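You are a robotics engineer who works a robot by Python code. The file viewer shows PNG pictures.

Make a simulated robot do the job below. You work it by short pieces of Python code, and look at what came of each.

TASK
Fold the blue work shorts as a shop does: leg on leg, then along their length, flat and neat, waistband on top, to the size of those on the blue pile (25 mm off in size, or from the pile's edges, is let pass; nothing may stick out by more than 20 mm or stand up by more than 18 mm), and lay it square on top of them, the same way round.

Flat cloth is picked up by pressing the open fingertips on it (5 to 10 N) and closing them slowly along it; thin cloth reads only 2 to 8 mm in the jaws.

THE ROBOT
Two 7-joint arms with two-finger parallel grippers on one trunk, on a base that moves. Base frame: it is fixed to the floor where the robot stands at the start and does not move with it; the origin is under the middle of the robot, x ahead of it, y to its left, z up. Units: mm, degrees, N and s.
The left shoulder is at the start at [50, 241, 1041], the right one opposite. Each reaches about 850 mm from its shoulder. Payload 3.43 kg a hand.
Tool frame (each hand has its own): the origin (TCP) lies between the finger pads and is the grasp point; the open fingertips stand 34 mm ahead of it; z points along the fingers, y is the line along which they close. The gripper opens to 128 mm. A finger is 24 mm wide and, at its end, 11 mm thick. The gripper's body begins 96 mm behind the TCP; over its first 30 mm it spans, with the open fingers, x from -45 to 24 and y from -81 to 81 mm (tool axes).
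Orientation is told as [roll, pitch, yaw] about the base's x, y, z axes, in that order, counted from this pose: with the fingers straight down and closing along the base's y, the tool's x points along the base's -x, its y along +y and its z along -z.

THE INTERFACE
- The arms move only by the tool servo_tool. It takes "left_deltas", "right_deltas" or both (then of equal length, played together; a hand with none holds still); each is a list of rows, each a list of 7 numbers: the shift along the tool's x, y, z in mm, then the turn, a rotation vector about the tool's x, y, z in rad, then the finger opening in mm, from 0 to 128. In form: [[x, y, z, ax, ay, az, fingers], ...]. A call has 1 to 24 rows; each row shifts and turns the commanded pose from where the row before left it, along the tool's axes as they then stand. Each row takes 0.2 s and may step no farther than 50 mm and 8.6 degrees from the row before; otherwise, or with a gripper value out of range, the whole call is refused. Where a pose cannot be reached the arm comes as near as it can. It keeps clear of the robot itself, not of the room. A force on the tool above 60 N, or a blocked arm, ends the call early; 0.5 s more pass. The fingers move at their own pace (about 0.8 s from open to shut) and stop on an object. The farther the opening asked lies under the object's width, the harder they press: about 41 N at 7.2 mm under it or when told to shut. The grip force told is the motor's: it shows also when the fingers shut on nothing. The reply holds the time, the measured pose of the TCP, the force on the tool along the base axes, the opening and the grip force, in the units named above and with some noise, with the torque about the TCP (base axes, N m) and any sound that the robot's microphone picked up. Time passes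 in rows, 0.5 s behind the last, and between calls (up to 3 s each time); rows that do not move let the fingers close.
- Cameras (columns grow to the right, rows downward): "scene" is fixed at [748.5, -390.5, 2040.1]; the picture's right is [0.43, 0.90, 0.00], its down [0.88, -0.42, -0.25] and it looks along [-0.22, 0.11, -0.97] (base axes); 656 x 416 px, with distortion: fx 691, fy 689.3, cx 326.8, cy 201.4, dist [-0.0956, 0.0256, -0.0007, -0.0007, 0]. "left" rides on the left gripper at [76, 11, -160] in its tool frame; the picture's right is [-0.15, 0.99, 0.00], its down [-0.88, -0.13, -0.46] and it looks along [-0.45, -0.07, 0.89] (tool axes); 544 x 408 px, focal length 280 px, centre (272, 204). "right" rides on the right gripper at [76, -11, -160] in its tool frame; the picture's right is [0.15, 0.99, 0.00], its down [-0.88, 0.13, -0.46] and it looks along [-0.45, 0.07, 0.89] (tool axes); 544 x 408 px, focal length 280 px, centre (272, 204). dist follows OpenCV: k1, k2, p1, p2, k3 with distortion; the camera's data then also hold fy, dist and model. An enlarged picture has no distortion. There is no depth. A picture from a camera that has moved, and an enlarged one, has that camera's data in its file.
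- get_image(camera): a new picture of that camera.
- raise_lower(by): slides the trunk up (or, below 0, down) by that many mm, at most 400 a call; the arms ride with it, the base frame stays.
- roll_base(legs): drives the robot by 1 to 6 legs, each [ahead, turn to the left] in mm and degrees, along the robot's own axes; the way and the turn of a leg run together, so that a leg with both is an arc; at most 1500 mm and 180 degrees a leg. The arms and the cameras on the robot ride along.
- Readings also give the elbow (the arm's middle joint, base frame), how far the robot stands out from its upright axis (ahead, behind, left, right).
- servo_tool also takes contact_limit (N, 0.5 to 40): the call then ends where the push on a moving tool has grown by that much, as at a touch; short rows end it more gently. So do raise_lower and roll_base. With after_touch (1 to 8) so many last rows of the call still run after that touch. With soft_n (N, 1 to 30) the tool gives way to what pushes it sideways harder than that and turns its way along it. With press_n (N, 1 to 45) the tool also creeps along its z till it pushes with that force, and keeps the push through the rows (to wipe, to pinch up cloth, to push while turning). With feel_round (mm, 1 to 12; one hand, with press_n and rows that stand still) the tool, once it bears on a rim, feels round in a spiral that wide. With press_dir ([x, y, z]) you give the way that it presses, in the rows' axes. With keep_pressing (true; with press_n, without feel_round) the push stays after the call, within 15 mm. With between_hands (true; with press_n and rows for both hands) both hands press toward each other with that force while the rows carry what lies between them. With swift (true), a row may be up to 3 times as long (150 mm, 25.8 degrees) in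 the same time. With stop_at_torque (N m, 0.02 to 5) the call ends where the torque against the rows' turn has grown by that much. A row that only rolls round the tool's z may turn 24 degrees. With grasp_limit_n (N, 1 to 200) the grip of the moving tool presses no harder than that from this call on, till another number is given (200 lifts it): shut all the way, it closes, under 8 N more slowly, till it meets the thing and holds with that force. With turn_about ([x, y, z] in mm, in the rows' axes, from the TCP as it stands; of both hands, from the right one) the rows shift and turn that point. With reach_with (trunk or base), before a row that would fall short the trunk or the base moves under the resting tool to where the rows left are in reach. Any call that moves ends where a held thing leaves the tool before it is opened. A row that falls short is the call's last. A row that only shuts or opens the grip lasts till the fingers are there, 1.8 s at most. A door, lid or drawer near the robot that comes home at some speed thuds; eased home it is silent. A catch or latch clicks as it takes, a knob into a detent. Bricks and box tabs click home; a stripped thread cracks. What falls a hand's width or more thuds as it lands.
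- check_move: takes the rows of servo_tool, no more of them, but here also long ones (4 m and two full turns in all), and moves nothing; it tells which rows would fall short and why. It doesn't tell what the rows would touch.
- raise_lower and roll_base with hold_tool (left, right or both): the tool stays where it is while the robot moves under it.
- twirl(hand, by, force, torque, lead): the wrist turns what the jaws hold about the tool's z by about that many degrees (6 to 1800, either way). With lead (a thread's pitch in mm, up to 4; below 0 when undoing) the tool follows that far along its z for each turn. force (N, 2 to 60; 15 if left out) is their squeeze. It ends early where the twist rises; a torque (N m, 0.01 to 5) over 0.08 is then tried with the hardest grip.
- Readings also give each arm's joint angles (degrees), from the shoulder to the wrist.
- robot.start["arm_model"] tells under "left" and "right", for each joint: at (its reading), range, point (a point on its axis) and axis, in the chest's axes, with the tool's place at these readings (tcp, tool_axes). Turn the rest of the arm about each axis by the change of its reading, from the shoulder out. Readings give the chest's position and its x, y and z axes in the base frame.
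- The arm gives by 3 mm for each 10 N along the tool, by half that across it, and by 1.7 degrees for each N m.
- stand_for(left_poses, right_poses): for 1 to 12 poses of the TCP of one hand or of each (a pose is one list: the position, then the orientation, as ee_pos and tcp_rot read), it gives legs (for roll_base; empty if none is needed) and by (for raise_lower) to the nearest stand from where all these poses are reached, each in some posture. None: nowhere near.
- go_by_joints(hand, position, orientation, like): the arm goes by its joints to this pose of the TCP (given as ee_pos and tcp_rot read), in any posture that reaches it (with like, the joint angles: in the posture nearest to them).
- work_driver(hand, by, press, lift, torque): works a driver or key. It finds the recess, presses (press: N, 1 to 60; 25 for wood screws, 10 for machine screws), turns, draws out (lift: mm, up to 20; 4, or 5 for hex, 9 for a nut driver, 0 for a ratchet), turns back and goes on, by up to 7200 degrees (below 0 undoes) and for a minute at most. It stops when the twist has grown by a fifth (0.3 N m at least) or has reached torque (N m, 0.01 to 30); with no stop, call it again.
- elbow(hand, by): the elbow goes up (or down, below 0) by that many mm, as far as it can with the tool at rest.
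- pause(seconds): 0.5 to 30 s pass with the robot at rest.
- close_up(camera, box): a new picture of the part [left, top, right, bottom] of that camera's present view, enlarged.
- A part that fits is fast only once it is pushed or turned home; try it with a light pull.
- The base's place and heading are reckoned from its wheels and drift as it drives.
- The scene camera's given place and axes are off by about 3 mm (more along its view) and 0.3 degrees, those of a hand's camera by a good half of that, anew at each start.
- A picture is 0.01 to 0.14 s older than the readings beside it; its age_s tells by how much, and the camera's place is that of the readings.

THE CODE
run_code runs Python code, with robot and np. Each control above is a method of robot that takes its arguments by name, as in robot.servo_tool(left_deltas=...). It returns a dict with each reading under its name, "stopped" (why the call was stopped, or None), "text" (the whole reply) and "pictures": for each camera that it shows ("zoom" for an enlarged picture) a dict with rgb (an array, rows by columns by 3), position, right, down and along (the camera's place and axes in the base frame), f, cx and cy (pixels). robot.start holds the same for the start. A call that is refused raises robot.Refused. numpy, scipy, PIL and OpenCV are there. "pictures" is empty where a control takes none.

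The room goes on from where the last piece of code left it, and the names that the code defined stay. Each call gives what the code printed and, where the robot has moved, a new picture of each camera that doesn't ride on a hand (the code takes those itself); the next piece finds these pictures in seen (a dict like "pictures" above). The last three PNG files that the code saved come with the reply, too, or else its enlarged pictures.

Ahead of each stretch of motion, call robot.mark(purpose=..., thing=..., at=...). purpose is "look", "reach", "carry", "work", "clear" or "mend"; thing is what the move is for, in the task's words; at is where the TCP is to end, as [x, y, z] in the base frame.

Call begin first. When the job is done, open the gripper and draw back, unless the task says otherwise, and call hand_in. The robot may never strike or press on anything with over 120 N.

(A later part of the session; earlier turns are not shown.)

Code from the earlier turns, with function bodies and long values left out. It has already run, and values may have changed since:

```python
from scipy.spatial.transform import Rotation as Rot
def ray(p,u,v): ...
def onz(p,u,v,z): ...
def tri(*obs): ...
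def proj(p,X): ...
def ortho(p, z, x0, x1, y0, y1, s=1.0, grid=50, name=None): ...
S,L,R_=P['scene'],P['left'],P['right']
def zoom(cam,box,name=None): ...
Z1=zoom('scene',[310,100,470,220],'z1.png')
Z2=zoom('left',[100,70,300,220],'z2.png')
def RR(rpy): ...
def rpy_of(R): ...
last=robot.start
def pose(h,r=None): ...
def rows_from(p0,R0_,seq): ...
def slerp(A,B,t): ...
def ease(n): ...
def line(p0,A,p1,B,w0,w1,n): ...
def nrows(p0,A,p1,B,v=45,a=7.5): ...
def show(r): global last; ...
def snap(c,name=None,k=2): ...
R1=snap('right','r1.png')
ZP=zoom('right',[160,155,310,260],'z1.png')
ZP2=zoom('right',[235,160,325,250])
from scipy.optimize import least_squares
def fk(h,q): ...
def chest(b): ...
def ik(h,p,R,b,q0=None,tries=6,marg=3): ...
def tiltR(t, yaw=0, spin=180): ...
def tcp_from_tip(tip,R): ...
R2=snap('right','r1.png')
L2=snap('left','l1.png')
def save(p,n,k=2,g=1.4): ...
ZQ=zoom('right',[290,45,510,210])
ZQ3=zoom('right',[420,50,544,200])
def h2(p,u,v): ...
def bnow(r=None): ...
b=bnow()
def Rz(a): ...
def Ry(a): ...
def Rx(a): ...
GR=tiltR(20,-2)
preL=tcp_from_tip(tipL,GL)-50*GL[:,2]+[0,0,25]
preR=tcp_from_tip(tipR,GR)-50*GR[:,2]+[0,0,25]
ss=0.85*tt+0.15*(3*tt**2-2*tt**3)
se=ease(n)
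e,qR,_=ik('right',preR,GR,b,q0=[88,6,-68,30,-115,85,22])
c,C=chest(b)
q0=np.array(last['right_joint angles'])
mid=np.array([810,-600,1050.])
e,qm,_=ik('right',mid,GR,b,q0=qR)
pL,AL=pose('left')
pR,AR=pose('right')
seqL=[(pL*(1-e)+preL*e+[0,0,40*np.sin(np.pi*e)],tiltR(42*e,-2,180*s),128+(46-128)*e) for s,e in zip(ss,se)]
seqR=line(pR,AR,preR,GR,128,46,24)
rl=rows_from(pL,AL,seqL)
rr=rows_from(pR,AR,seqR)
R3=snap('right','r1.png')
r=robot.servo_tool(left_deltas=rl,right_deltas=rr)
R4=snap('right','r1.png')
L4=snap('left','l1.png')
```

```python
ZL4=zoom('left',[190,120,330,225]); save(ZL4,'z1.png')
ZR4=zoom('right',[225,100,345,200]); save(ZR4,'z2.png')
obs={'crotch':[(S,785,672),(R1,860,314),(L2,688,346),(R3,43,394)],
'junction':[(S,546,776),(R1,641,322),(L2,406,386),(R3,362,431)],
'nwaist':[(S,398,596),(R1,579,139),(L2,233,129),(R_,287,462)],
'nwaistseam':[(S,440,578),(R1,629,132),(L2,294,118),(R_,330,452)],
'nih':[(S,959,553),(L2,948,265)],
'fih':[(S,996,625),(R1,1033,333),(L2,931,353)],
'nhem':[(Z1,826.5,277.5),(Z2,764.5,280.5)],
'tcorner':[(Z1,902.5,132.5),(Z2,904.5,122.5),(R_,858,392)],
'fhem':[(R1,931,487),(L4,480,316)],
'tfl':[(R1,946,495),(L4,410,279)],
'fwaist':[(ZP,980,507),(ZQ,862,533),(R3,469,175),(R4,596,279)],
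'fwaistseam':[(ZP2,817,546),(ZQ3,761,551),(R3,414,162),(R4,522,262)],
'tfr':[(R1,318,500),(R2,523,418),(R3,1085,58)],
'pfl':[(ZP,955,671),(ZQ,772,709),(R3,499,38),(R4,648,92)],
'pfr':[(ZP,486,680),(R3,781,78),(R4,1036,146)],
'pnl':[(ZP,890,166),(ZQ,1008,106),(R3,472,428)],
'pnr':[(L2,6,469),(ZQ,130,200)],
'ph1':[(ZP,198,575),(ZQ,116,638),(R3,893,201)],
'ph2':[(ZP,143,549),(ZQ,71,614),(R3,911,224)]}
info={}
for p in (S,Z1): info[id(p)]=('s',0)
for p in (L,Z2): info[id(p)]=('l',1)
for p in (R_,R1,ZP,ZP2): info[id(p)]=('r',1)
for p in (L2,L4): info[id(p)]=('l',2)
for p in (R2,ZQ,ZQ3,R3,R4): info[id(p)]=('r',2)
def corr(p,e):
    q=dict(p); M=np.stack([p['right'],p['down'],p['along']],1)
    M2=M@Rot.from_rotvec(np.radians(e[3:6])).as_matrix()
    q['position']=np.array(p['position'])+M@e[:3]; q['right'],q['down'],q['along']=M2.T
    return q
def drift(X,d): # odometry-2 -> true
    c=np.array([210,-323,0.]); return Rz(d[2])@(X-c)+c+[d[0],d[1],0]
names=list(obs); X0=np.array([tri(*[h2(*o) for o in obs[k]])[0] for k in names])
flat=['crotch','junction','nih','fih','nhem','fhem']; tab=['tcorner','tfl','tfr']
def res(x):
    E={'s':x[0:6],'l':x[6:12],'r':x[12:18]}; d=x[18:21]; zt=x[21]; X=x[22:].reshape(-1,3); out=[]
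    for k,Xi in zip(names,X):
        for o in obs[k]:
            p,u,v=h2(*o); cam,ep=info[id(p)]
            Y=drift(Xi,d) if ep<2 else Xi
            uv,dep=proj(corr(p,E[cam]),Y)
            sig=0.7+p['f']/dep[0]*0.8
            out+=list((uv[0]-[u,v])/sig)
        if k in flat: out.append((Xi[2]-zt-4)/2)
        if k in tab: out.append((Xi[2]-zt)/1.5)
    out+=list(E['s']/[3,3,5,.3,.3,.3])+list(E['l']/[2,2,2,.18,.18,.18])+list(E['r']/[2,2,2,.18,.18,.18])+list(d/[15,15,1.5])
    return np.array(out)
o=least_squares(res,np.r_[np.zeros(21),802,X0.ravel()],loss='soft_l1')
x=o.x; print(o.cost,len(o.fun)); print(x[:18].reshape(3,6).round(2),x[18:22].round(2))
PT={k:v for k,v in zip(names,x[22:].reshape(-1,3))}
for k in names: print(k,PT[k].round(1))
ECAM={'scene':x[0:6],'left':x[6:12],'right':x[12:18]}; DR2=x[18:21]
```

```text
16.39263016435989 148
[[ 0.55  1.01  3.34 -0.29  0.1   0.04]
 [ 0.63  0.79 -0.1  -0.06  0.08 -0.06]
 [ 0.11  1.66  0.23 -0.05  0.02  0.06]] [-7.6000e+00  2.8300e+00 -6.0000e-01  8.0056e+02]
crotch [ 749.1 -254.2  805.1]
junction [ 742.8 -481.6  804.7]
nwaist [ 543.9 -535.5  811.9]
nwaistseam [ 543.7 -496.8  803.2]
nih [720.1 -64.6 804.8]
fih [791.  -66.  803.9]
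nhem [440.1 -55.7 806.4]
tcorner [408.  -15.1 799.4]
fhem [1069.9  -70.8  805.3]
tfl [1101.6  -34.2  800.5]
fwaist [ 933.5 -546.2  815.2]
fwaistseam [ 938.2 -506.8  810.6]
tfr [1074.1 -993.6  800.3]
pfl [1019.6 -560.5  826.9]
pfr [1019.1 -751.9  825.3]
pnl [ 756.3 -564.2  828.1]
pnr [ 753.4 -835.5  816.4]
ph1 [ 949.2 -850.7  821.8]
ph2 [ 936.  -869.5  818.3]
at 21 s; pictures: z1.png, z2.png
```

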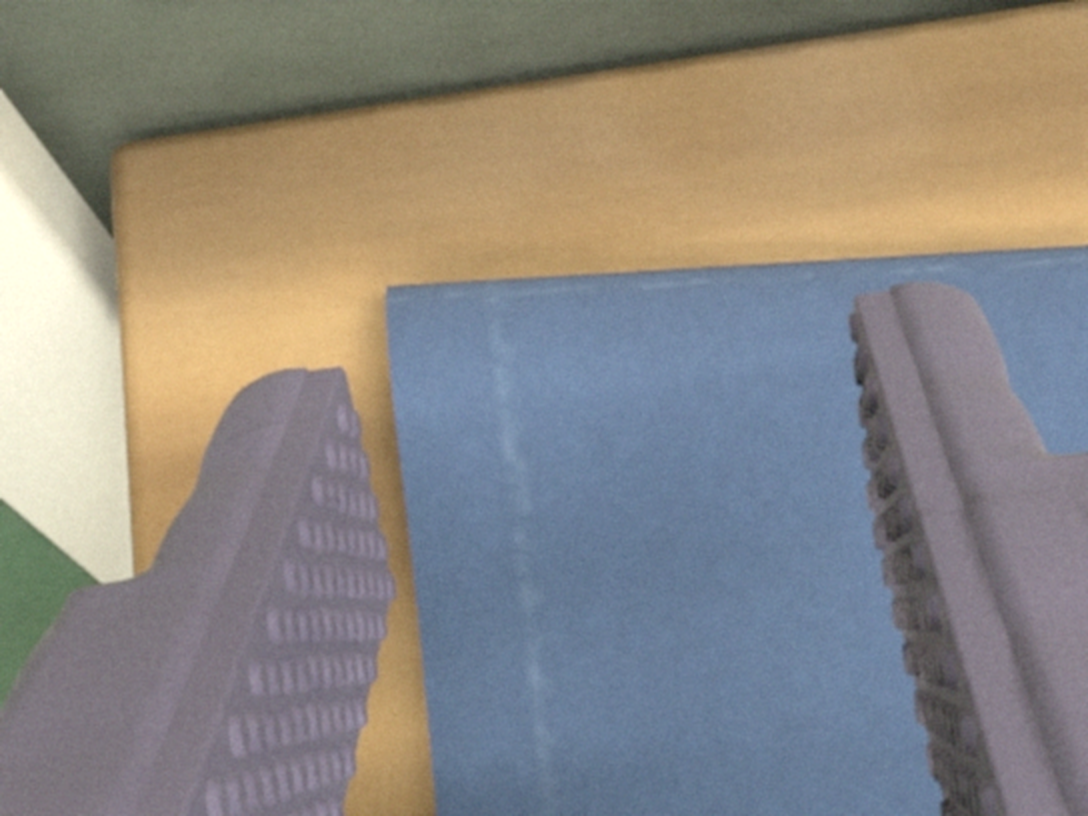

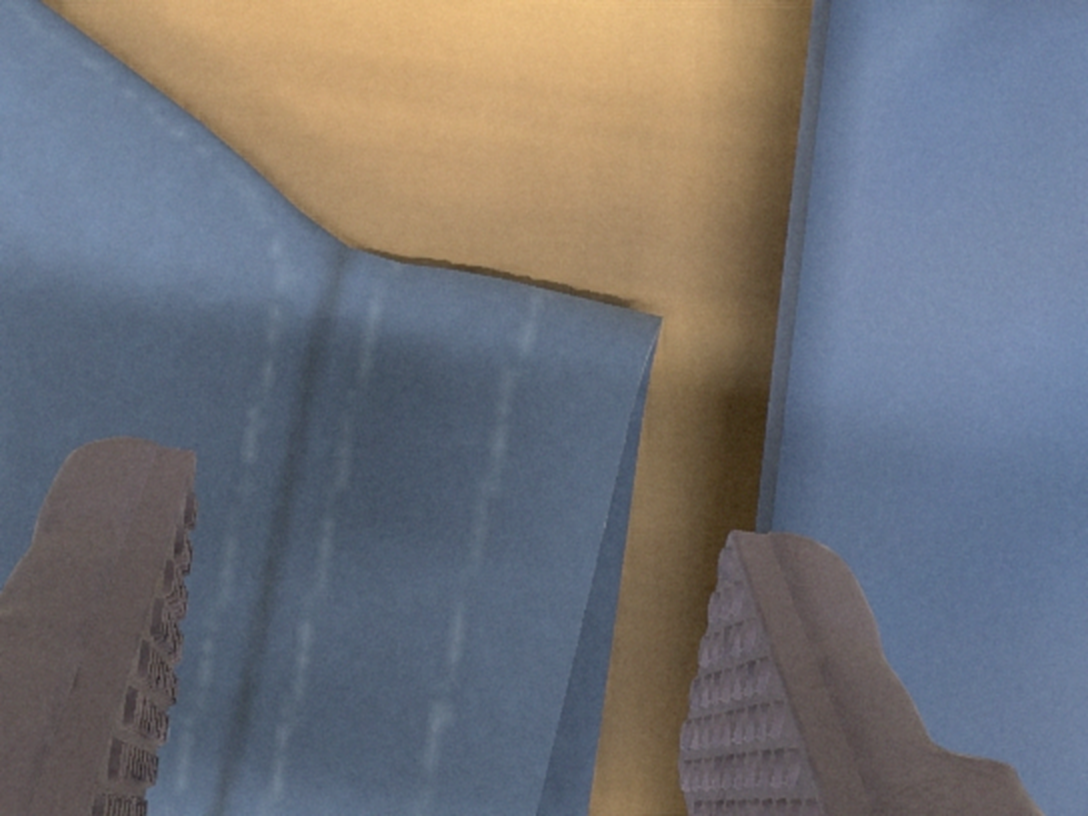

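```python
ZT_=800.5
GL=tiltR(46,-1.6); GR=tiltR(22,-1.6)
tipL=np.array([1055,-100,ZT_+3+8.5+5]); tipR=np.array([922,-515,ZT_+3+4.5+5])
gL=tcp_from_tip(tipL,GL); gR=tcp_from_tip(tipR,GR)
pL,AL=pose('left'); pR,AR=pose('right')
def approach(p,A,g,G,n,w,up=18):
    out=[]
    for t in ease(n):
        txy=min(1,t*1.15)
        q=p*(1-txy)+g*txy; q[2]=p[2]*(1-t)+g[2]*t
        out.append((q,slerp(A,G,txy),w))
    return out
rl=rows_from(pL,AL,approach(pL,AL,gL,GL,7,46)); rr=rows_from(pR,AR,approach(pR,AR,gR,GR,7,46))
print(robot.check_move(left_deltas=rl,right_deltas=rr)['text'])
robot.mark(purpose="reach",thing="blue work shorts",at=gL.tolist())
r=robot.servo_tool(left_deltas=rl,right_deltas=rr); show(r)
R5=snap('right','r1.png'); L5=snap('left','l1.png')
print(GL.T@[0,0,-1],GR.T@[0,0,-1])
```

```text
every row is in reach
t 22.6 stopped None
left [1031.7, -98.9, 840.8] [0.2, 46.0, 178.4] F [1.2, -1.1, 2.3] w 46.1 g 0.1 J [95.8, 15.8, -122.8, 35.1, -79.8, 33.8, 26.6] E [574.0, -27.0, 1060.0]
right [909.5, -515.0, 844.8] [-0.1, 21.8, 178.4] F [-0.7, 2.0, -0.5] w 46.1 g 0.1 J [85.8, 15.5, -73.8, 48.3, -114.2, 79.6, 30.9] E [553.0, -641.0, 1024.0]
base [209.2, -321.1, -2.2] chest [210.6, -322.9, 1040.7] trunk [-212.0, 189.0] out [840.0, 280.0, 380.0, 380.0]
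[-7.19339800e-01  8.80937184e-17  6.94658370e-01] [-3.74606593e-01  4.58760766e-17  9.27183855e-01]
at 23 s; pictures: scene, r1.png, l1.png
```

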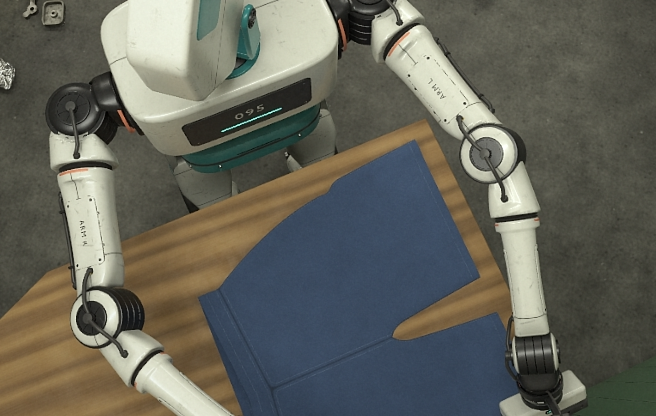

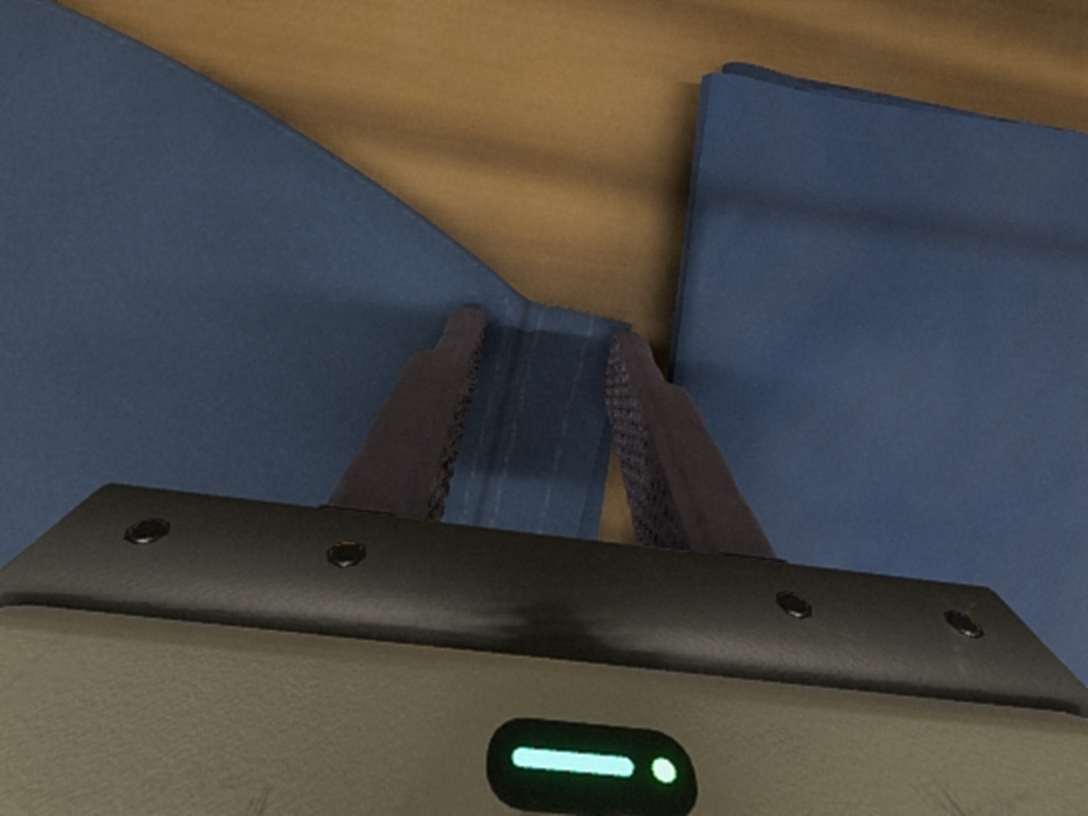

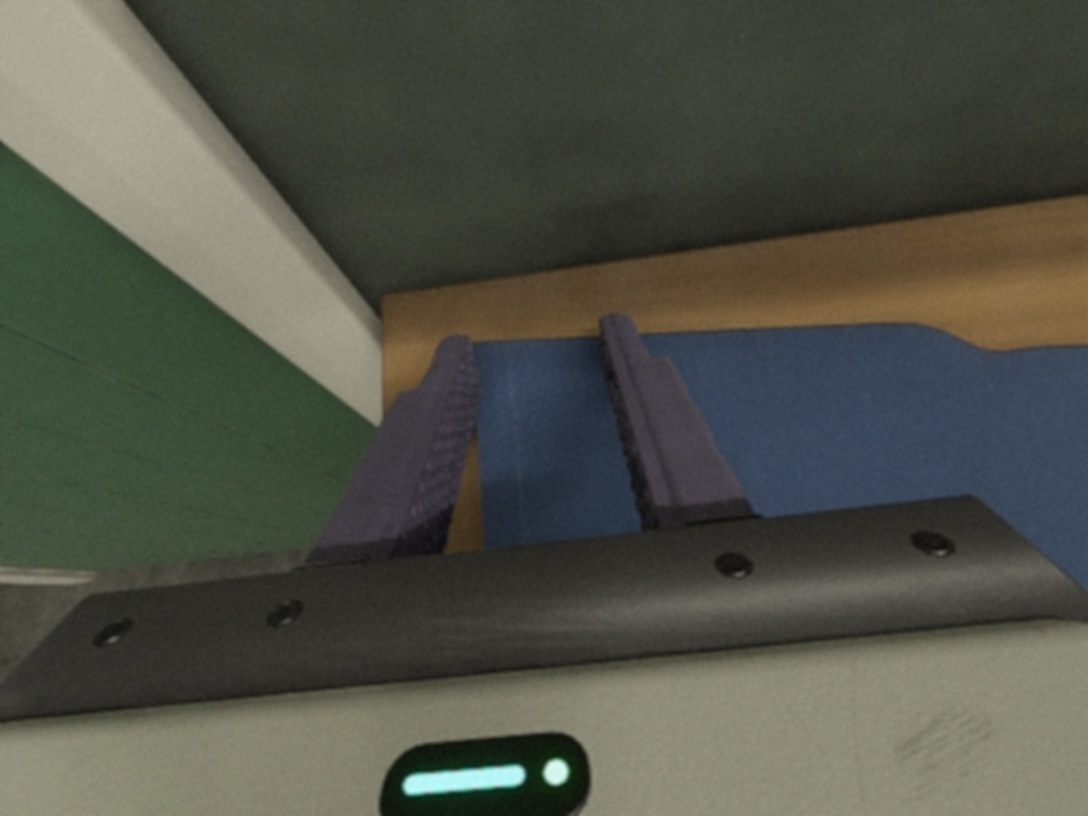

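```python
pd=[-0.56,0,0.83]
robot.mark(purpose="reach",thing="blue work shorts",at=(gL-[0,0,6]).tolist())
r=robot.servo_tool(left_deltas=[[0,2,0,0,0,0,46]]+[[0,0,0,0,0,0,46]]*4,right_deltas=[[0,-1,0,0,0,0,46]]+[[0,0,0,0,0,0,46]]*4,press_n=7.5,press_dir=pd); show(r); print(r['text'])
save(zoom('left',[190,120,370,255]),'z1.png'); save(zoom('right',[190,110,370,245]),'z2.png')
```

```text
t 23.8 stopped None
left [1032.0, -101.2, 834.9] [0.1, 46.1, 178.4] F [0.7, -0.8, 4.8] w 46.1 g 0.0 J [94.8, 15.1, -122.7, 34.0, -79.8, 33.4, 26.4] E [575.0, -30.0, 1056.0]
right [907.8, -513.5, 838.3] [0.0, 22.5, 178.6] F [-0.6, 1.2, 6.9] w 46.1 g 0.0 J [84.9, 16.2, -74.1, 50.1, -114.9, 78.7, 32.0] E [551.0, -645.0, 1019.0]
base [209.2, -321.1, -2.2] chest [209.8, -322.7, 1040.9] trunk [-212.0, 189.0] out [850.0, 280.0, 370.0, 380.0]
time: 23.8
left_ee_pos: [1032.0, -101.2, 834.9]
left_tcp_rot: [0.1, 46.1, 178.4]
left_wrist_force: [0.7, -0.8, 4.8]
left_mean force: [1.68, -1.4, 2.87]
left_ft_torque: [0.11, 0.33, -0.13]
left_width: 46.1
left_gripper_force: 0.0
left_joint angles: [94.8, 15.1, -122.7, 34.0, -79.8, 33.4, 26.4]
left_elbow: [575.0, -30.0, 1056.0]
right_ee_pos: [907.8, -513.5, 838.3]
right_tcp_rot: [0.0, 22.5, 178.6]
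right_wrist_force: [-0.6, 1.2, 6.9]
right_mean force: [-1.13, 1.3, 3.26]
right_ft_torque: [-0.39, -0.63, -0.02]
right_width: 46.1
right_gripper_force: 0.0
right_joint angles: [84.9, 16.2, -74.1, 50.1, -114.9, 78.7, 32.0]
right_elbow: [551.0, -645.0, 1019.0]
left joints allow a turn about the tool's z of: [200.0, -150.0]
right joints allow a turn about the tool's z of: [140.0, -200.0]
trunk travel left (down, up): [-212.0, 189.0]
robot x, y, heading: [209.2, -321.1, -2.2]
stands out: [850.0, 280.0, 370.0, 380.0]
chest position: [209.8, -322.7, 1040.9]
chest axes: [[0.9993, -0.0368, 0.001], [0.0368, 0.9993, -0.0002], [-0.001, 0.0002, 1.0]]
at 24 s; pictures: scene, z1.png, z2.png
```

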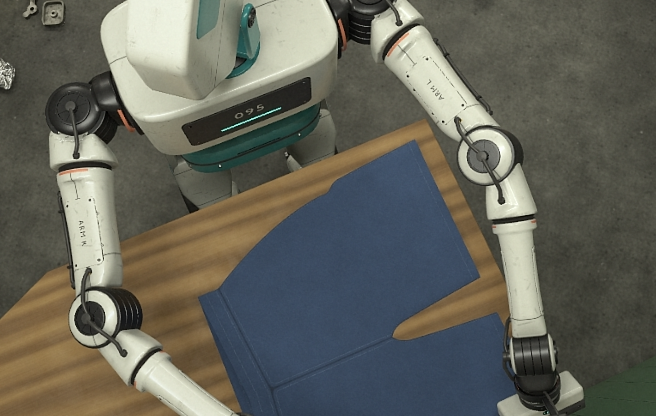

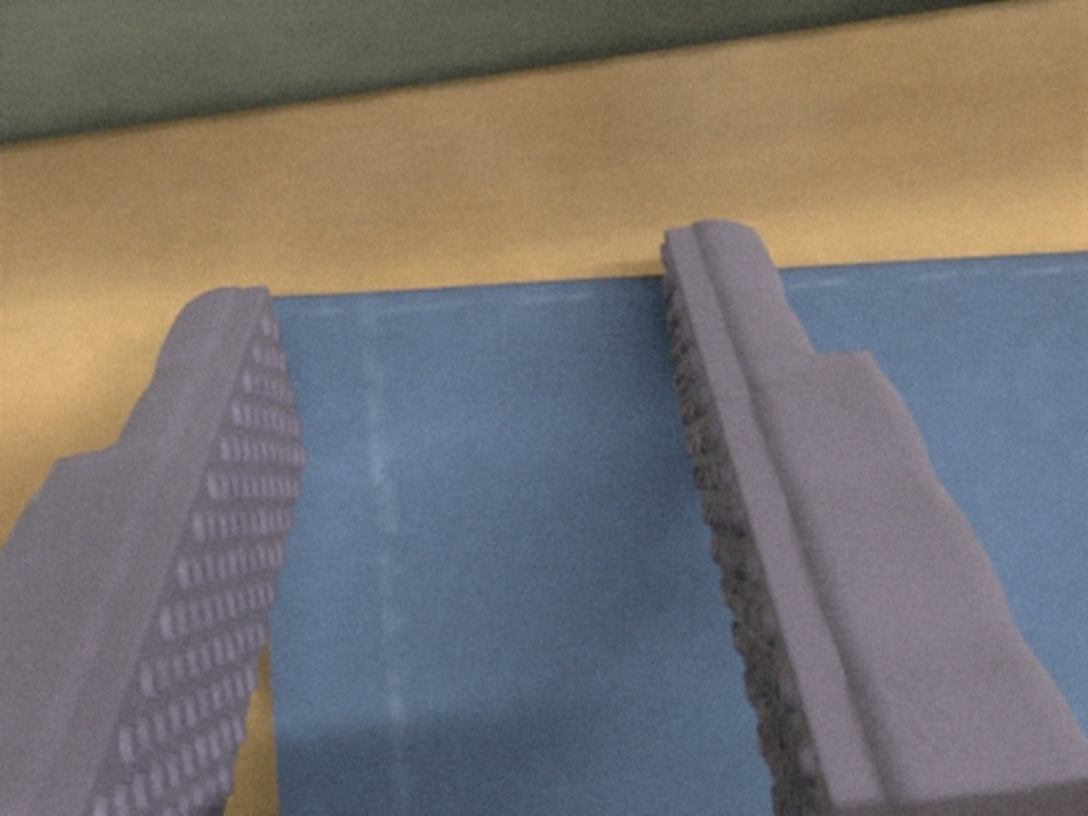

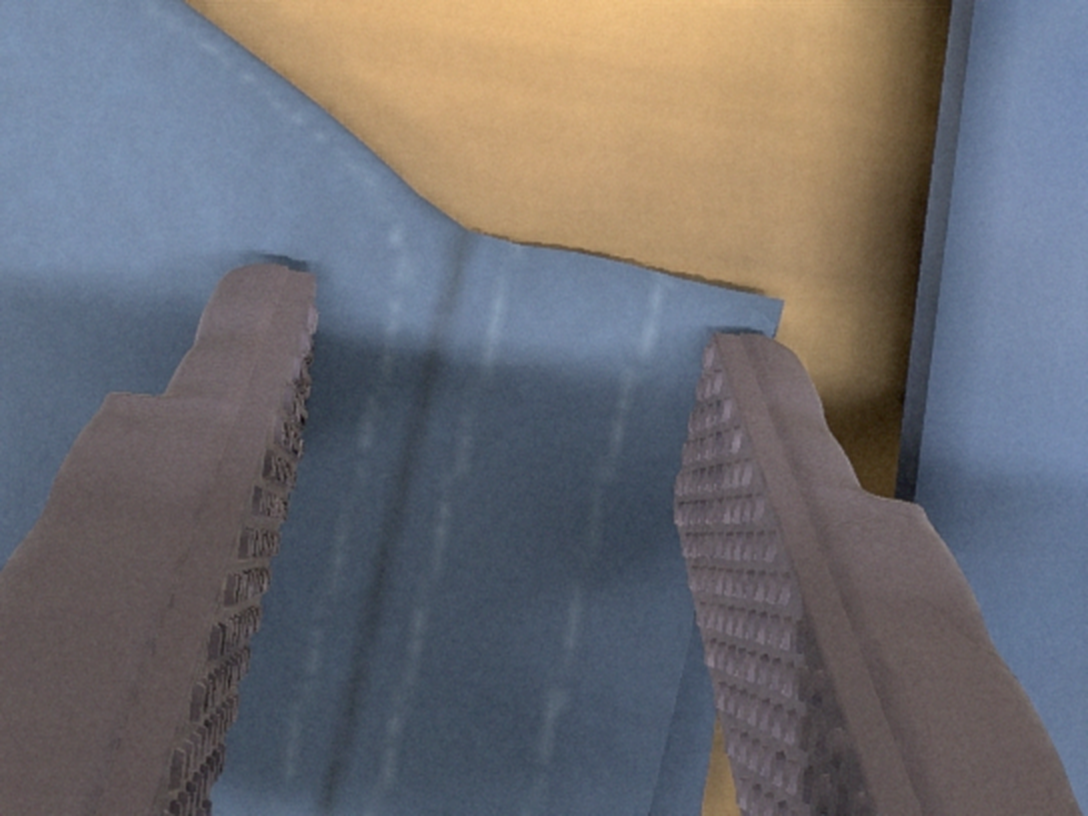

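```python
ws=[46,46,46,41,36,31,26,21,16,11,5,0,0,0,0]
def pinch_rows(ws,sg,w0):
    rows=[];p=w0
    for w in ws:
        d=(max(p,4)-max(w,4))/2; rows.append([0,sg*d,0,0,0,0,w]); p=w
    return rows
robot.mark(purpose="work",thing="blue work shorts",at=[1032,-122,835])
r=robot.servo_tool(left_deltas=pinch_rows(ws,1,46),right_deltas=pinch_rows(ws,-1,46),press_n=7.5,press_dir=pd); show(r)
save(zoom('left',[170,100,410,280]),'z1.png'); save(zoom('right',[150,90,390,270]),'z2.png')
```

```text
t 27.5 stopped None
left [1033.1, -120.6, 834.1] [0.3, 47.0, 178.8] F [1.9, 0.7, 7.8] w 3.6 g 41.1 J [94.6, 12.9, -123.9, 33.8, -81.6, 32.7, 30.5] E [577.0, -42.0, 1054.0]
right [906.6, -493.5, 838.6] [0.1, 22.8, 178.0] F [-0.2, -1.9, 8.3] w 2.6 g 41.2 J [85.1, 13.9, -74.7, 49.7, -115.7, 78.8, 34.6] E [554.0, -632.0, 1020.0]
base [209.2, -321.1, -2.2] chest [209.0, -322.9, 1040.8] trunk [-212.0, 189.0] out [850.0, 280.0, 360.0, 370.0]
at 28 s; pictures: scene, z1.png, z2.png
```

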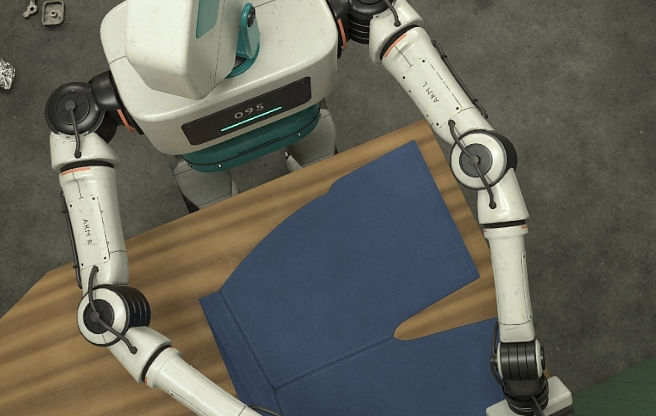

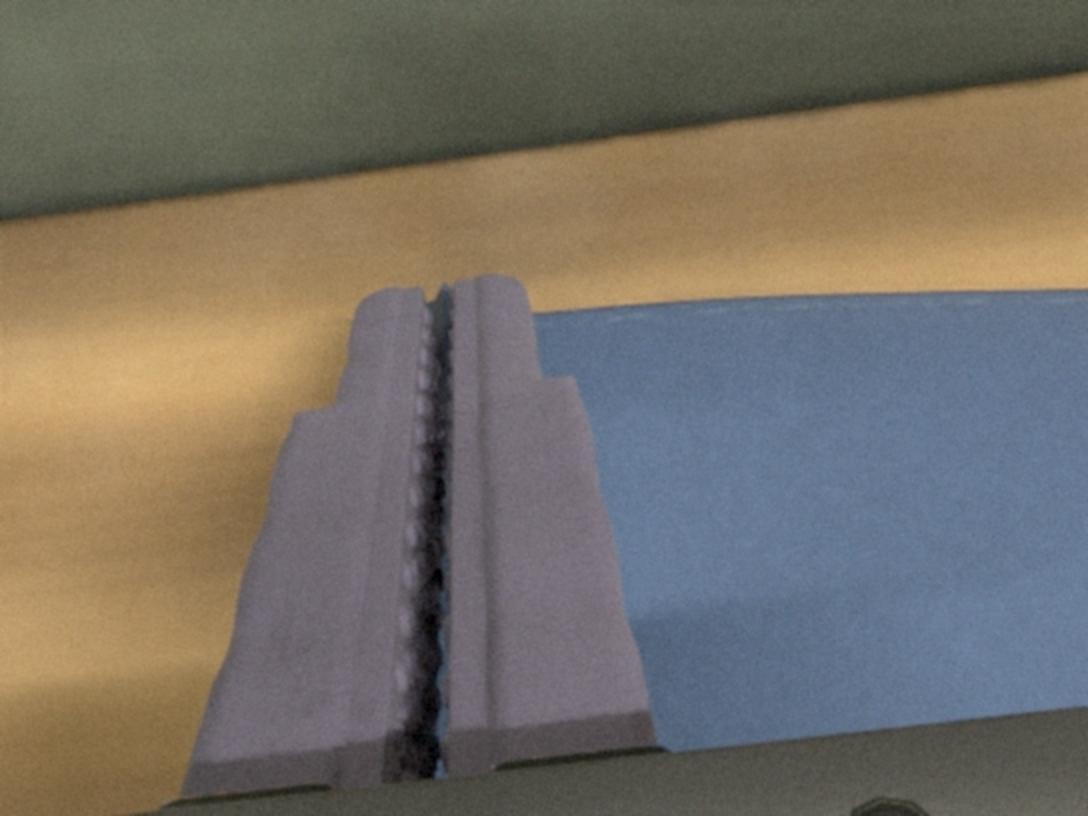

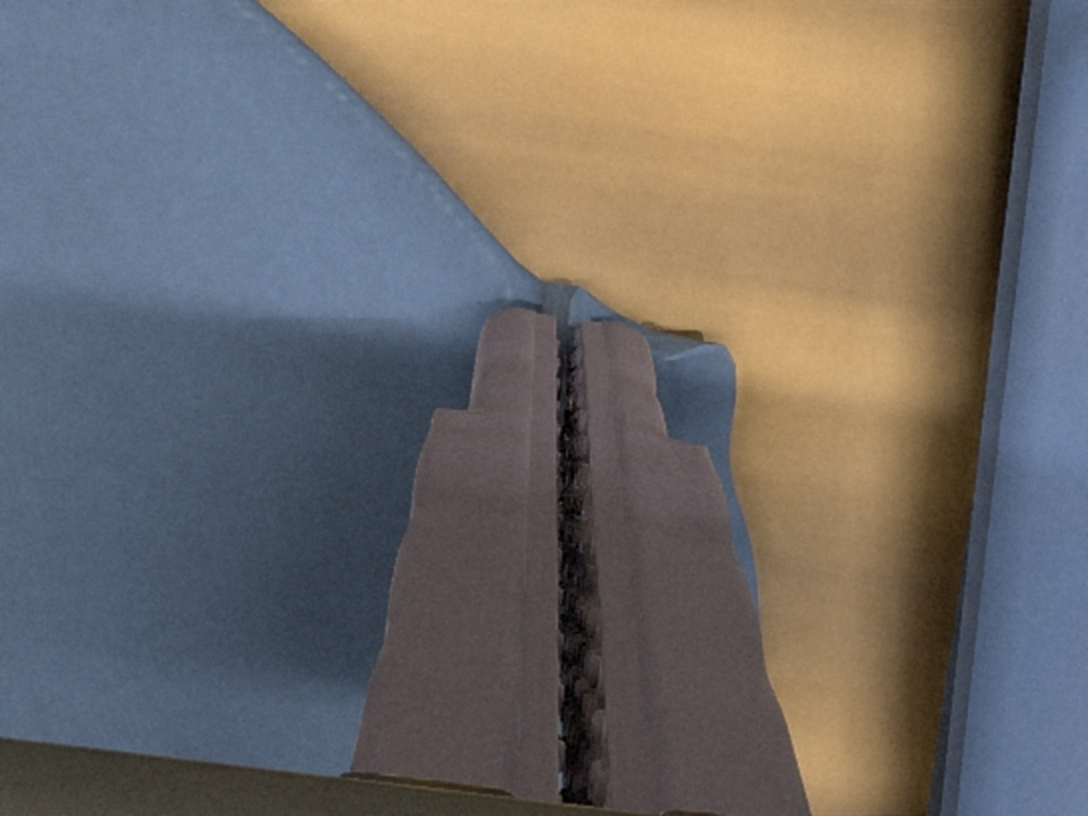

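```python
pL,AL=pose('left'); pR,AR=pose('right')
tL0=pL+34*AL[:,2]; tR0=pR+34*AR[:,2]
tL1=np.array([452,-107,822.]); tR1=np.array([561,-484.5,822.])
def arcpose(h,ph):
    s=ph/180; c=(1-np.cos(np.radians(ph)))/2; sn=np.sin(np.radians(ph))
    if h=='left':
        tip=tL0*(1-c)+tL1*c+[0,0,(800.5+0.965*300-816)*sn]
        R=tiltR(47+3*s-12*sn,-1.4-90*s,180-90*s)
    else:
        tip=tR0*(1-c)+tR1*c+[0,0,(800.5+0.965*176-814)*sn]
        R=tiltR(22.8+27.2*s,-1.8+90*s,180+90*s)
    return tip,R
def arcseq(h,phs,w=0): 
    out=[]
    for ph in phs:
        tip,R=arcpose(h,ph); out.append((tcp_from_tip(tip,R),R,w))
    return out
phs=np.linspace(0,180,25)[1:]
for ph in (0,30,60,90,120,150,180):
    a,_=arcpose('left',ph); b_,_=arcpose('right',ph); print(ph,a.round(),b_.round(),np.linalg.norm(a-b_).round(1))
rl=rows_from(pL,AL,arcseq('left',phs)); rr=rows_from(pR,AR,arcseq('right',phs))
print(robot.check_move(left_deltas=rl,right_deltas=rr)['text'])
```

```text
0 [1058. -121.  811.] [ 920. -494.  807.] 397.5
30 [1017. -120.  949.] [ 896. -493.  886.] 397.3
60 [ 906. -118. 1051.] [ 830. -492.  946.] 395.7
90 [ 755. -114. 1090.] [ 740. -489.  971.] 394.0
120 [ 603. -111. 1057.] [ 651. -487.  954.] 392.9
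150 [ 493. -108.  958.] [ 585. -485.  899.] 392.8
180 [ 452. -107.  822.] [ 561. -484.  822.] 392.9
every row is in reach
at 28 s; pictures: scene
```

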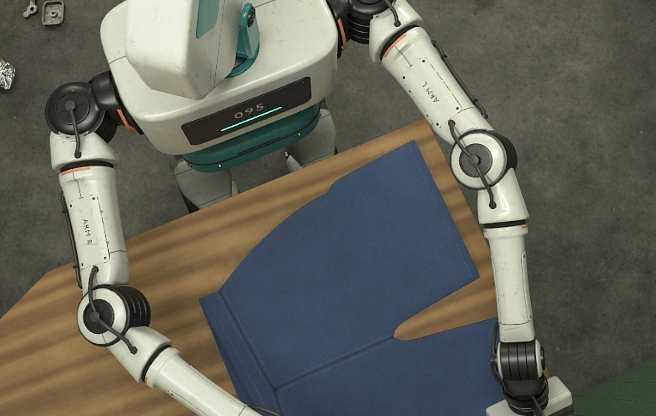

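```python
phs=105*ease(20)
rl=rows_from(pL,AL,arcseq('left',phs)); rr=rows_from(pR,AR,arcseq('right',phs))
robot.mark(purpose="work",thing="blue work shorts",at=arcseq('left',[180])[0][0].tolist())
r=robot.servo_tool(left_deltas=rl,right_deltas=rr); show(r)
save(zoom('scene',[160,100,560,416]),'z1.png',g=1.2); R6=snap('right','r1.png'); L6=snap('left','l1.png')
```

```text
t 31.9 stopped None
left [667.5, -97.4, 1108.1] [-30.3, 21.7, 67.7] F [4.2, -3.3, -0.3] w 3.6 g 41.4 J [132.2, 64.8, -93.4, 100.7, -57.6, 83.8, -60.4] E [391.0, 184.0, 1140.0]
right [681.7, -505.1, 990.8] [31.9, 23.0, -69.6] F [0.4, 5.0, -0.2] w 2.4 g 41.4 J [83.9, 57.6, -55.8, 112.9, -82.4, 79.4, -49.5] E [423.0, -825.0, 1032.0]
base [209.2, -321.1, -2.2] chest [210.6, -322.9, 1040.2] trunk [-212.0, 189.0] out [510.0, 280.0, 580.0, 570.0]
at 33 s; pictures: scene, z1.png, r1.png, l1.png
```

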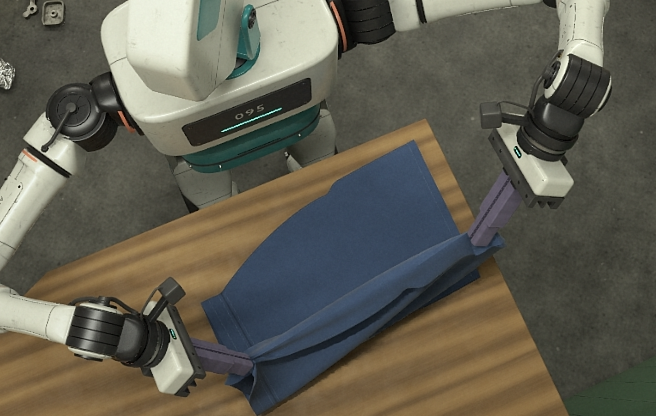

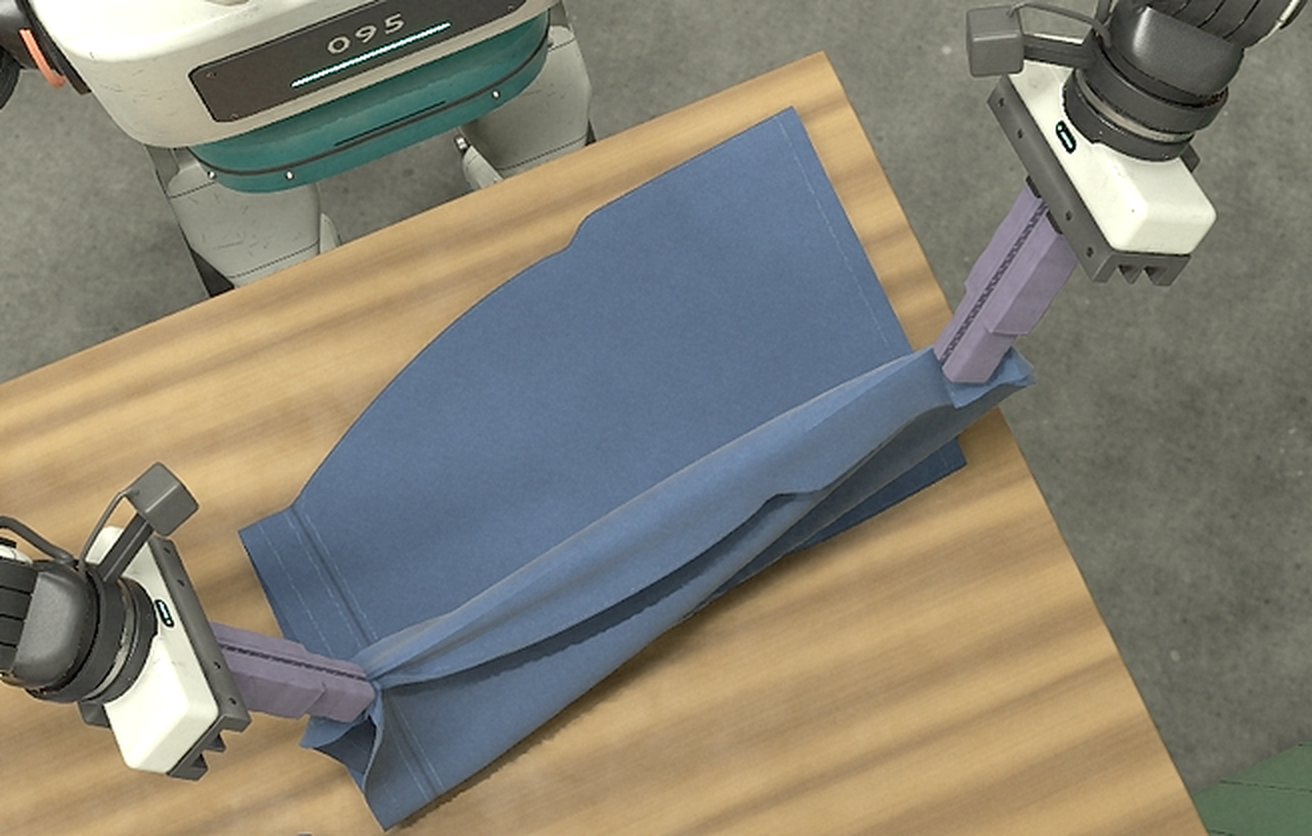

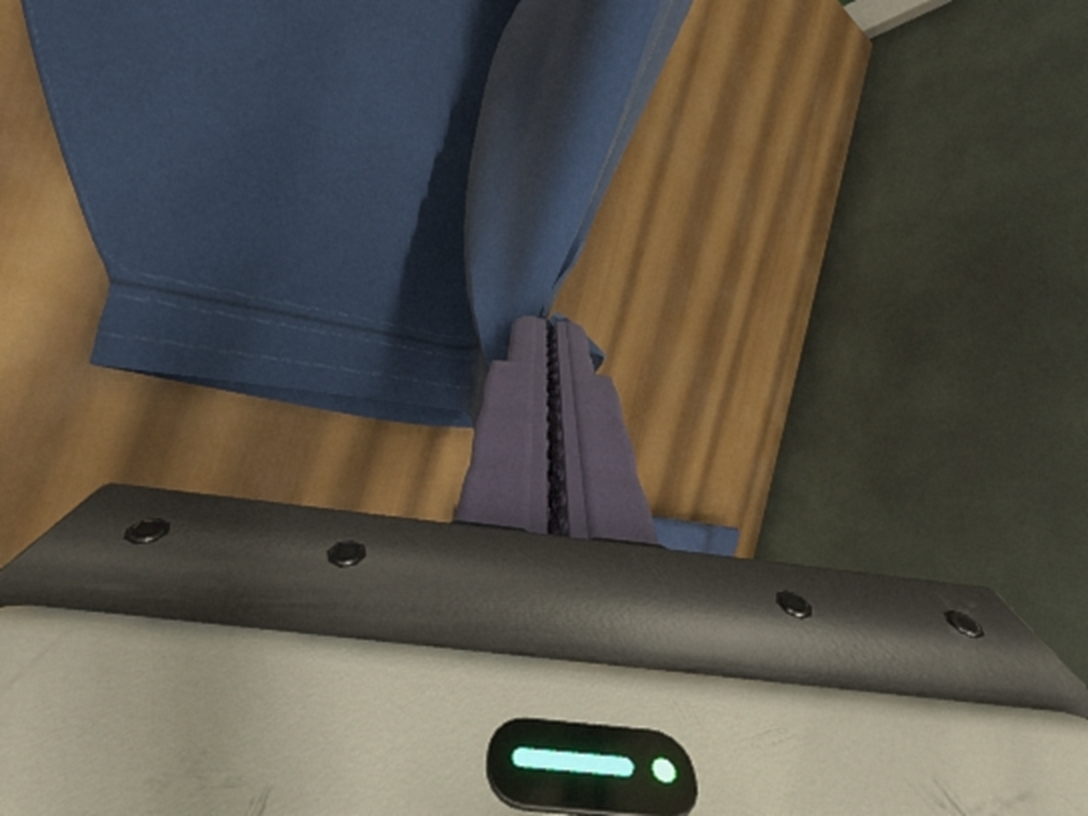

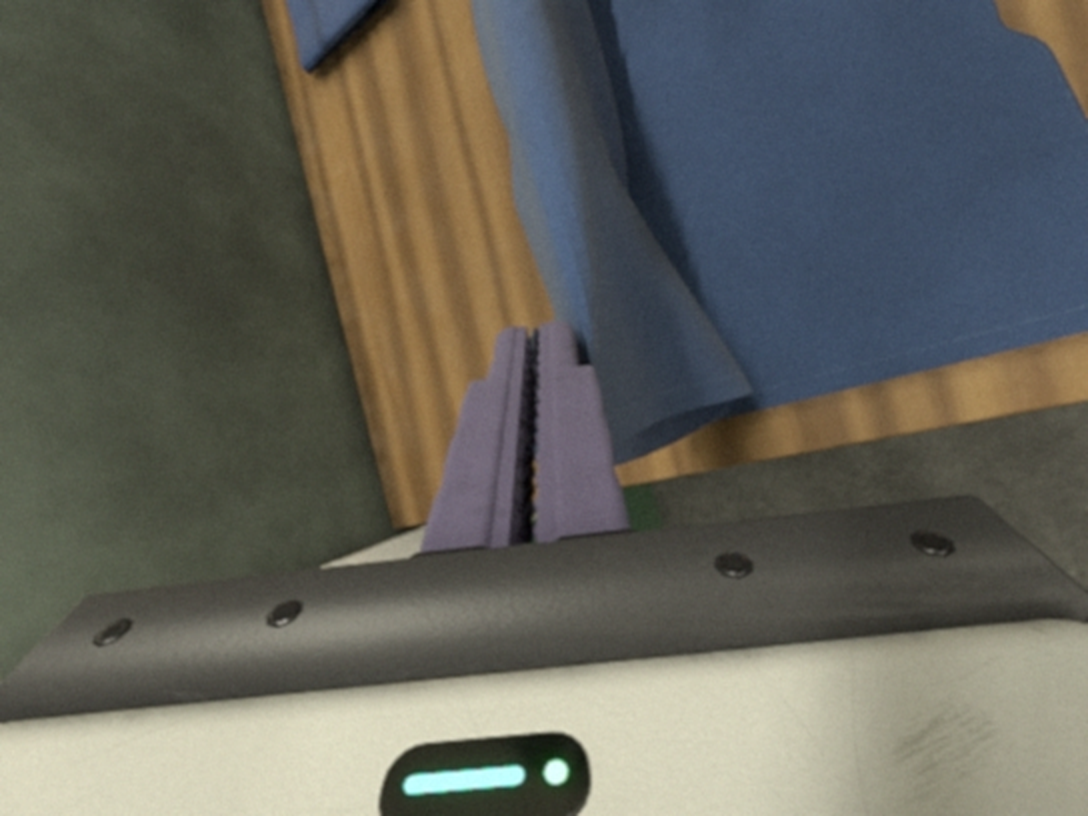

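```python
def undrift(X,d):
    c=np.array([210,-323,0.]); return Rz(-d[2])@(np.array(X)-c-[d[0],d[1],0])+c
def sc(p,u,v,z,d=None): # pixel of a 2x-saved scene zoom -> present odometry frame
    p_,u,v=h2(p,u,v); return undrift(onz(corr(p_,ECAM['scene']),u,v,z),DR2 if d is None else d).round(1)
def hc(cam,p,u,v,z):
    p_,u,v=h2(p,u,v); return onz(corr(p_,ECAM[cam]),u,v,z).round(1)
ZS=zoom('scene',[160,100,560,416])
print('near waist',sc(ZS,239,531,811),hc('right',R6,90,362,811),'seam',sc(ZS,295,505,804),hc('right',R6,110,283,804))
print('near hem',sc(ZS,793,106,806),'inner',sc(ZS,966,463,805),'fold waist',sc(ZS,386,829,812))
```

```text
near waist [ 553.9 -536.8  811. ] [ 551.8 -533.5  811. ] seam [ 552.5 -496.   804. ] [ 550.2 -495.4  804. ]
near hem [438.3 -56.7 806. ] inner [720.7 -64.5 805. ] fold waist [ 773.8 -523.1  812. ]
at 33 s; pictures: 056_zoom.png
```

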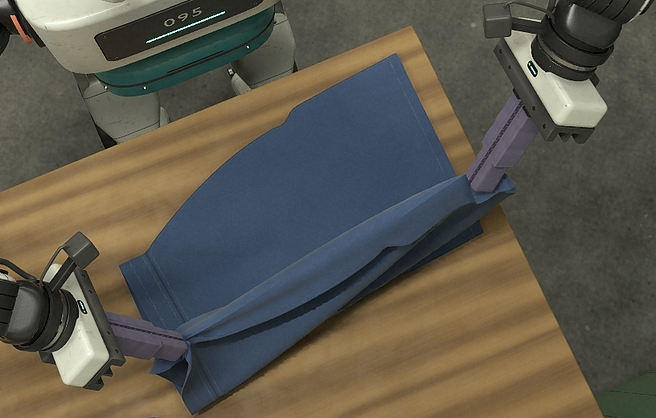

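```python
tR1=np.array([568,-483.5,822.]); tL1=np.array([451,-108,822.])
pL,AL=pose('left'); pR,AR=pose('right')
phs=105+(174-105)*ease(15)
rl=rows_from(pL,AL,arcseq('left',phs)); rr=rows_from(pR,AR,arcseq('right',phs))
print(robot.check_move(left_deltas=rl,right_deltas=rr)['text'])
robot.mark(purpose="work",thing="blue work shorts",at=arcseq('left',[180])[0][0].tolist())
r=robot.servo_tool(left_deltas=rl,right_deltas=rr); show(r)
ZS=zoom('scene',[160,100,560,416]); save(ZS,'z1.png',g=1.2); R6=snap('right','r1.png'); L6=snap('left','l1.png')
```

```text
every row is in reach
t 36.2 stopped None
left [452.1, -82.2, 873.8] [-48.6, 2.5, 3.7] F [2.6, -2.2, 0.2] w 3.4 g 41.1 J [124.3, 118.5, -116.9, 138.8, -54.7, 80.6, -148.0] E [175.0, 201.0, 958.0]
right [567.5, -509.4, 859.3] [49.1, 2.5, -7.2] F [-2.0, -0.2, -0.8] w 2.4 g 41.0 J [51.4, 77.7, -53.2, 123.3, -59.3, 59.8, -140.4] E [312.0, -868.0, 999.0]
base [209.2, -321.1, -2.2] chest [210.5, -322.8, 1040.5] trunk [-212.0, 189.0] out [410.0, 280.0, 590.0, 610.0]
at 36 s; pictures: scene, z1.png, r1.png, l1.png
```

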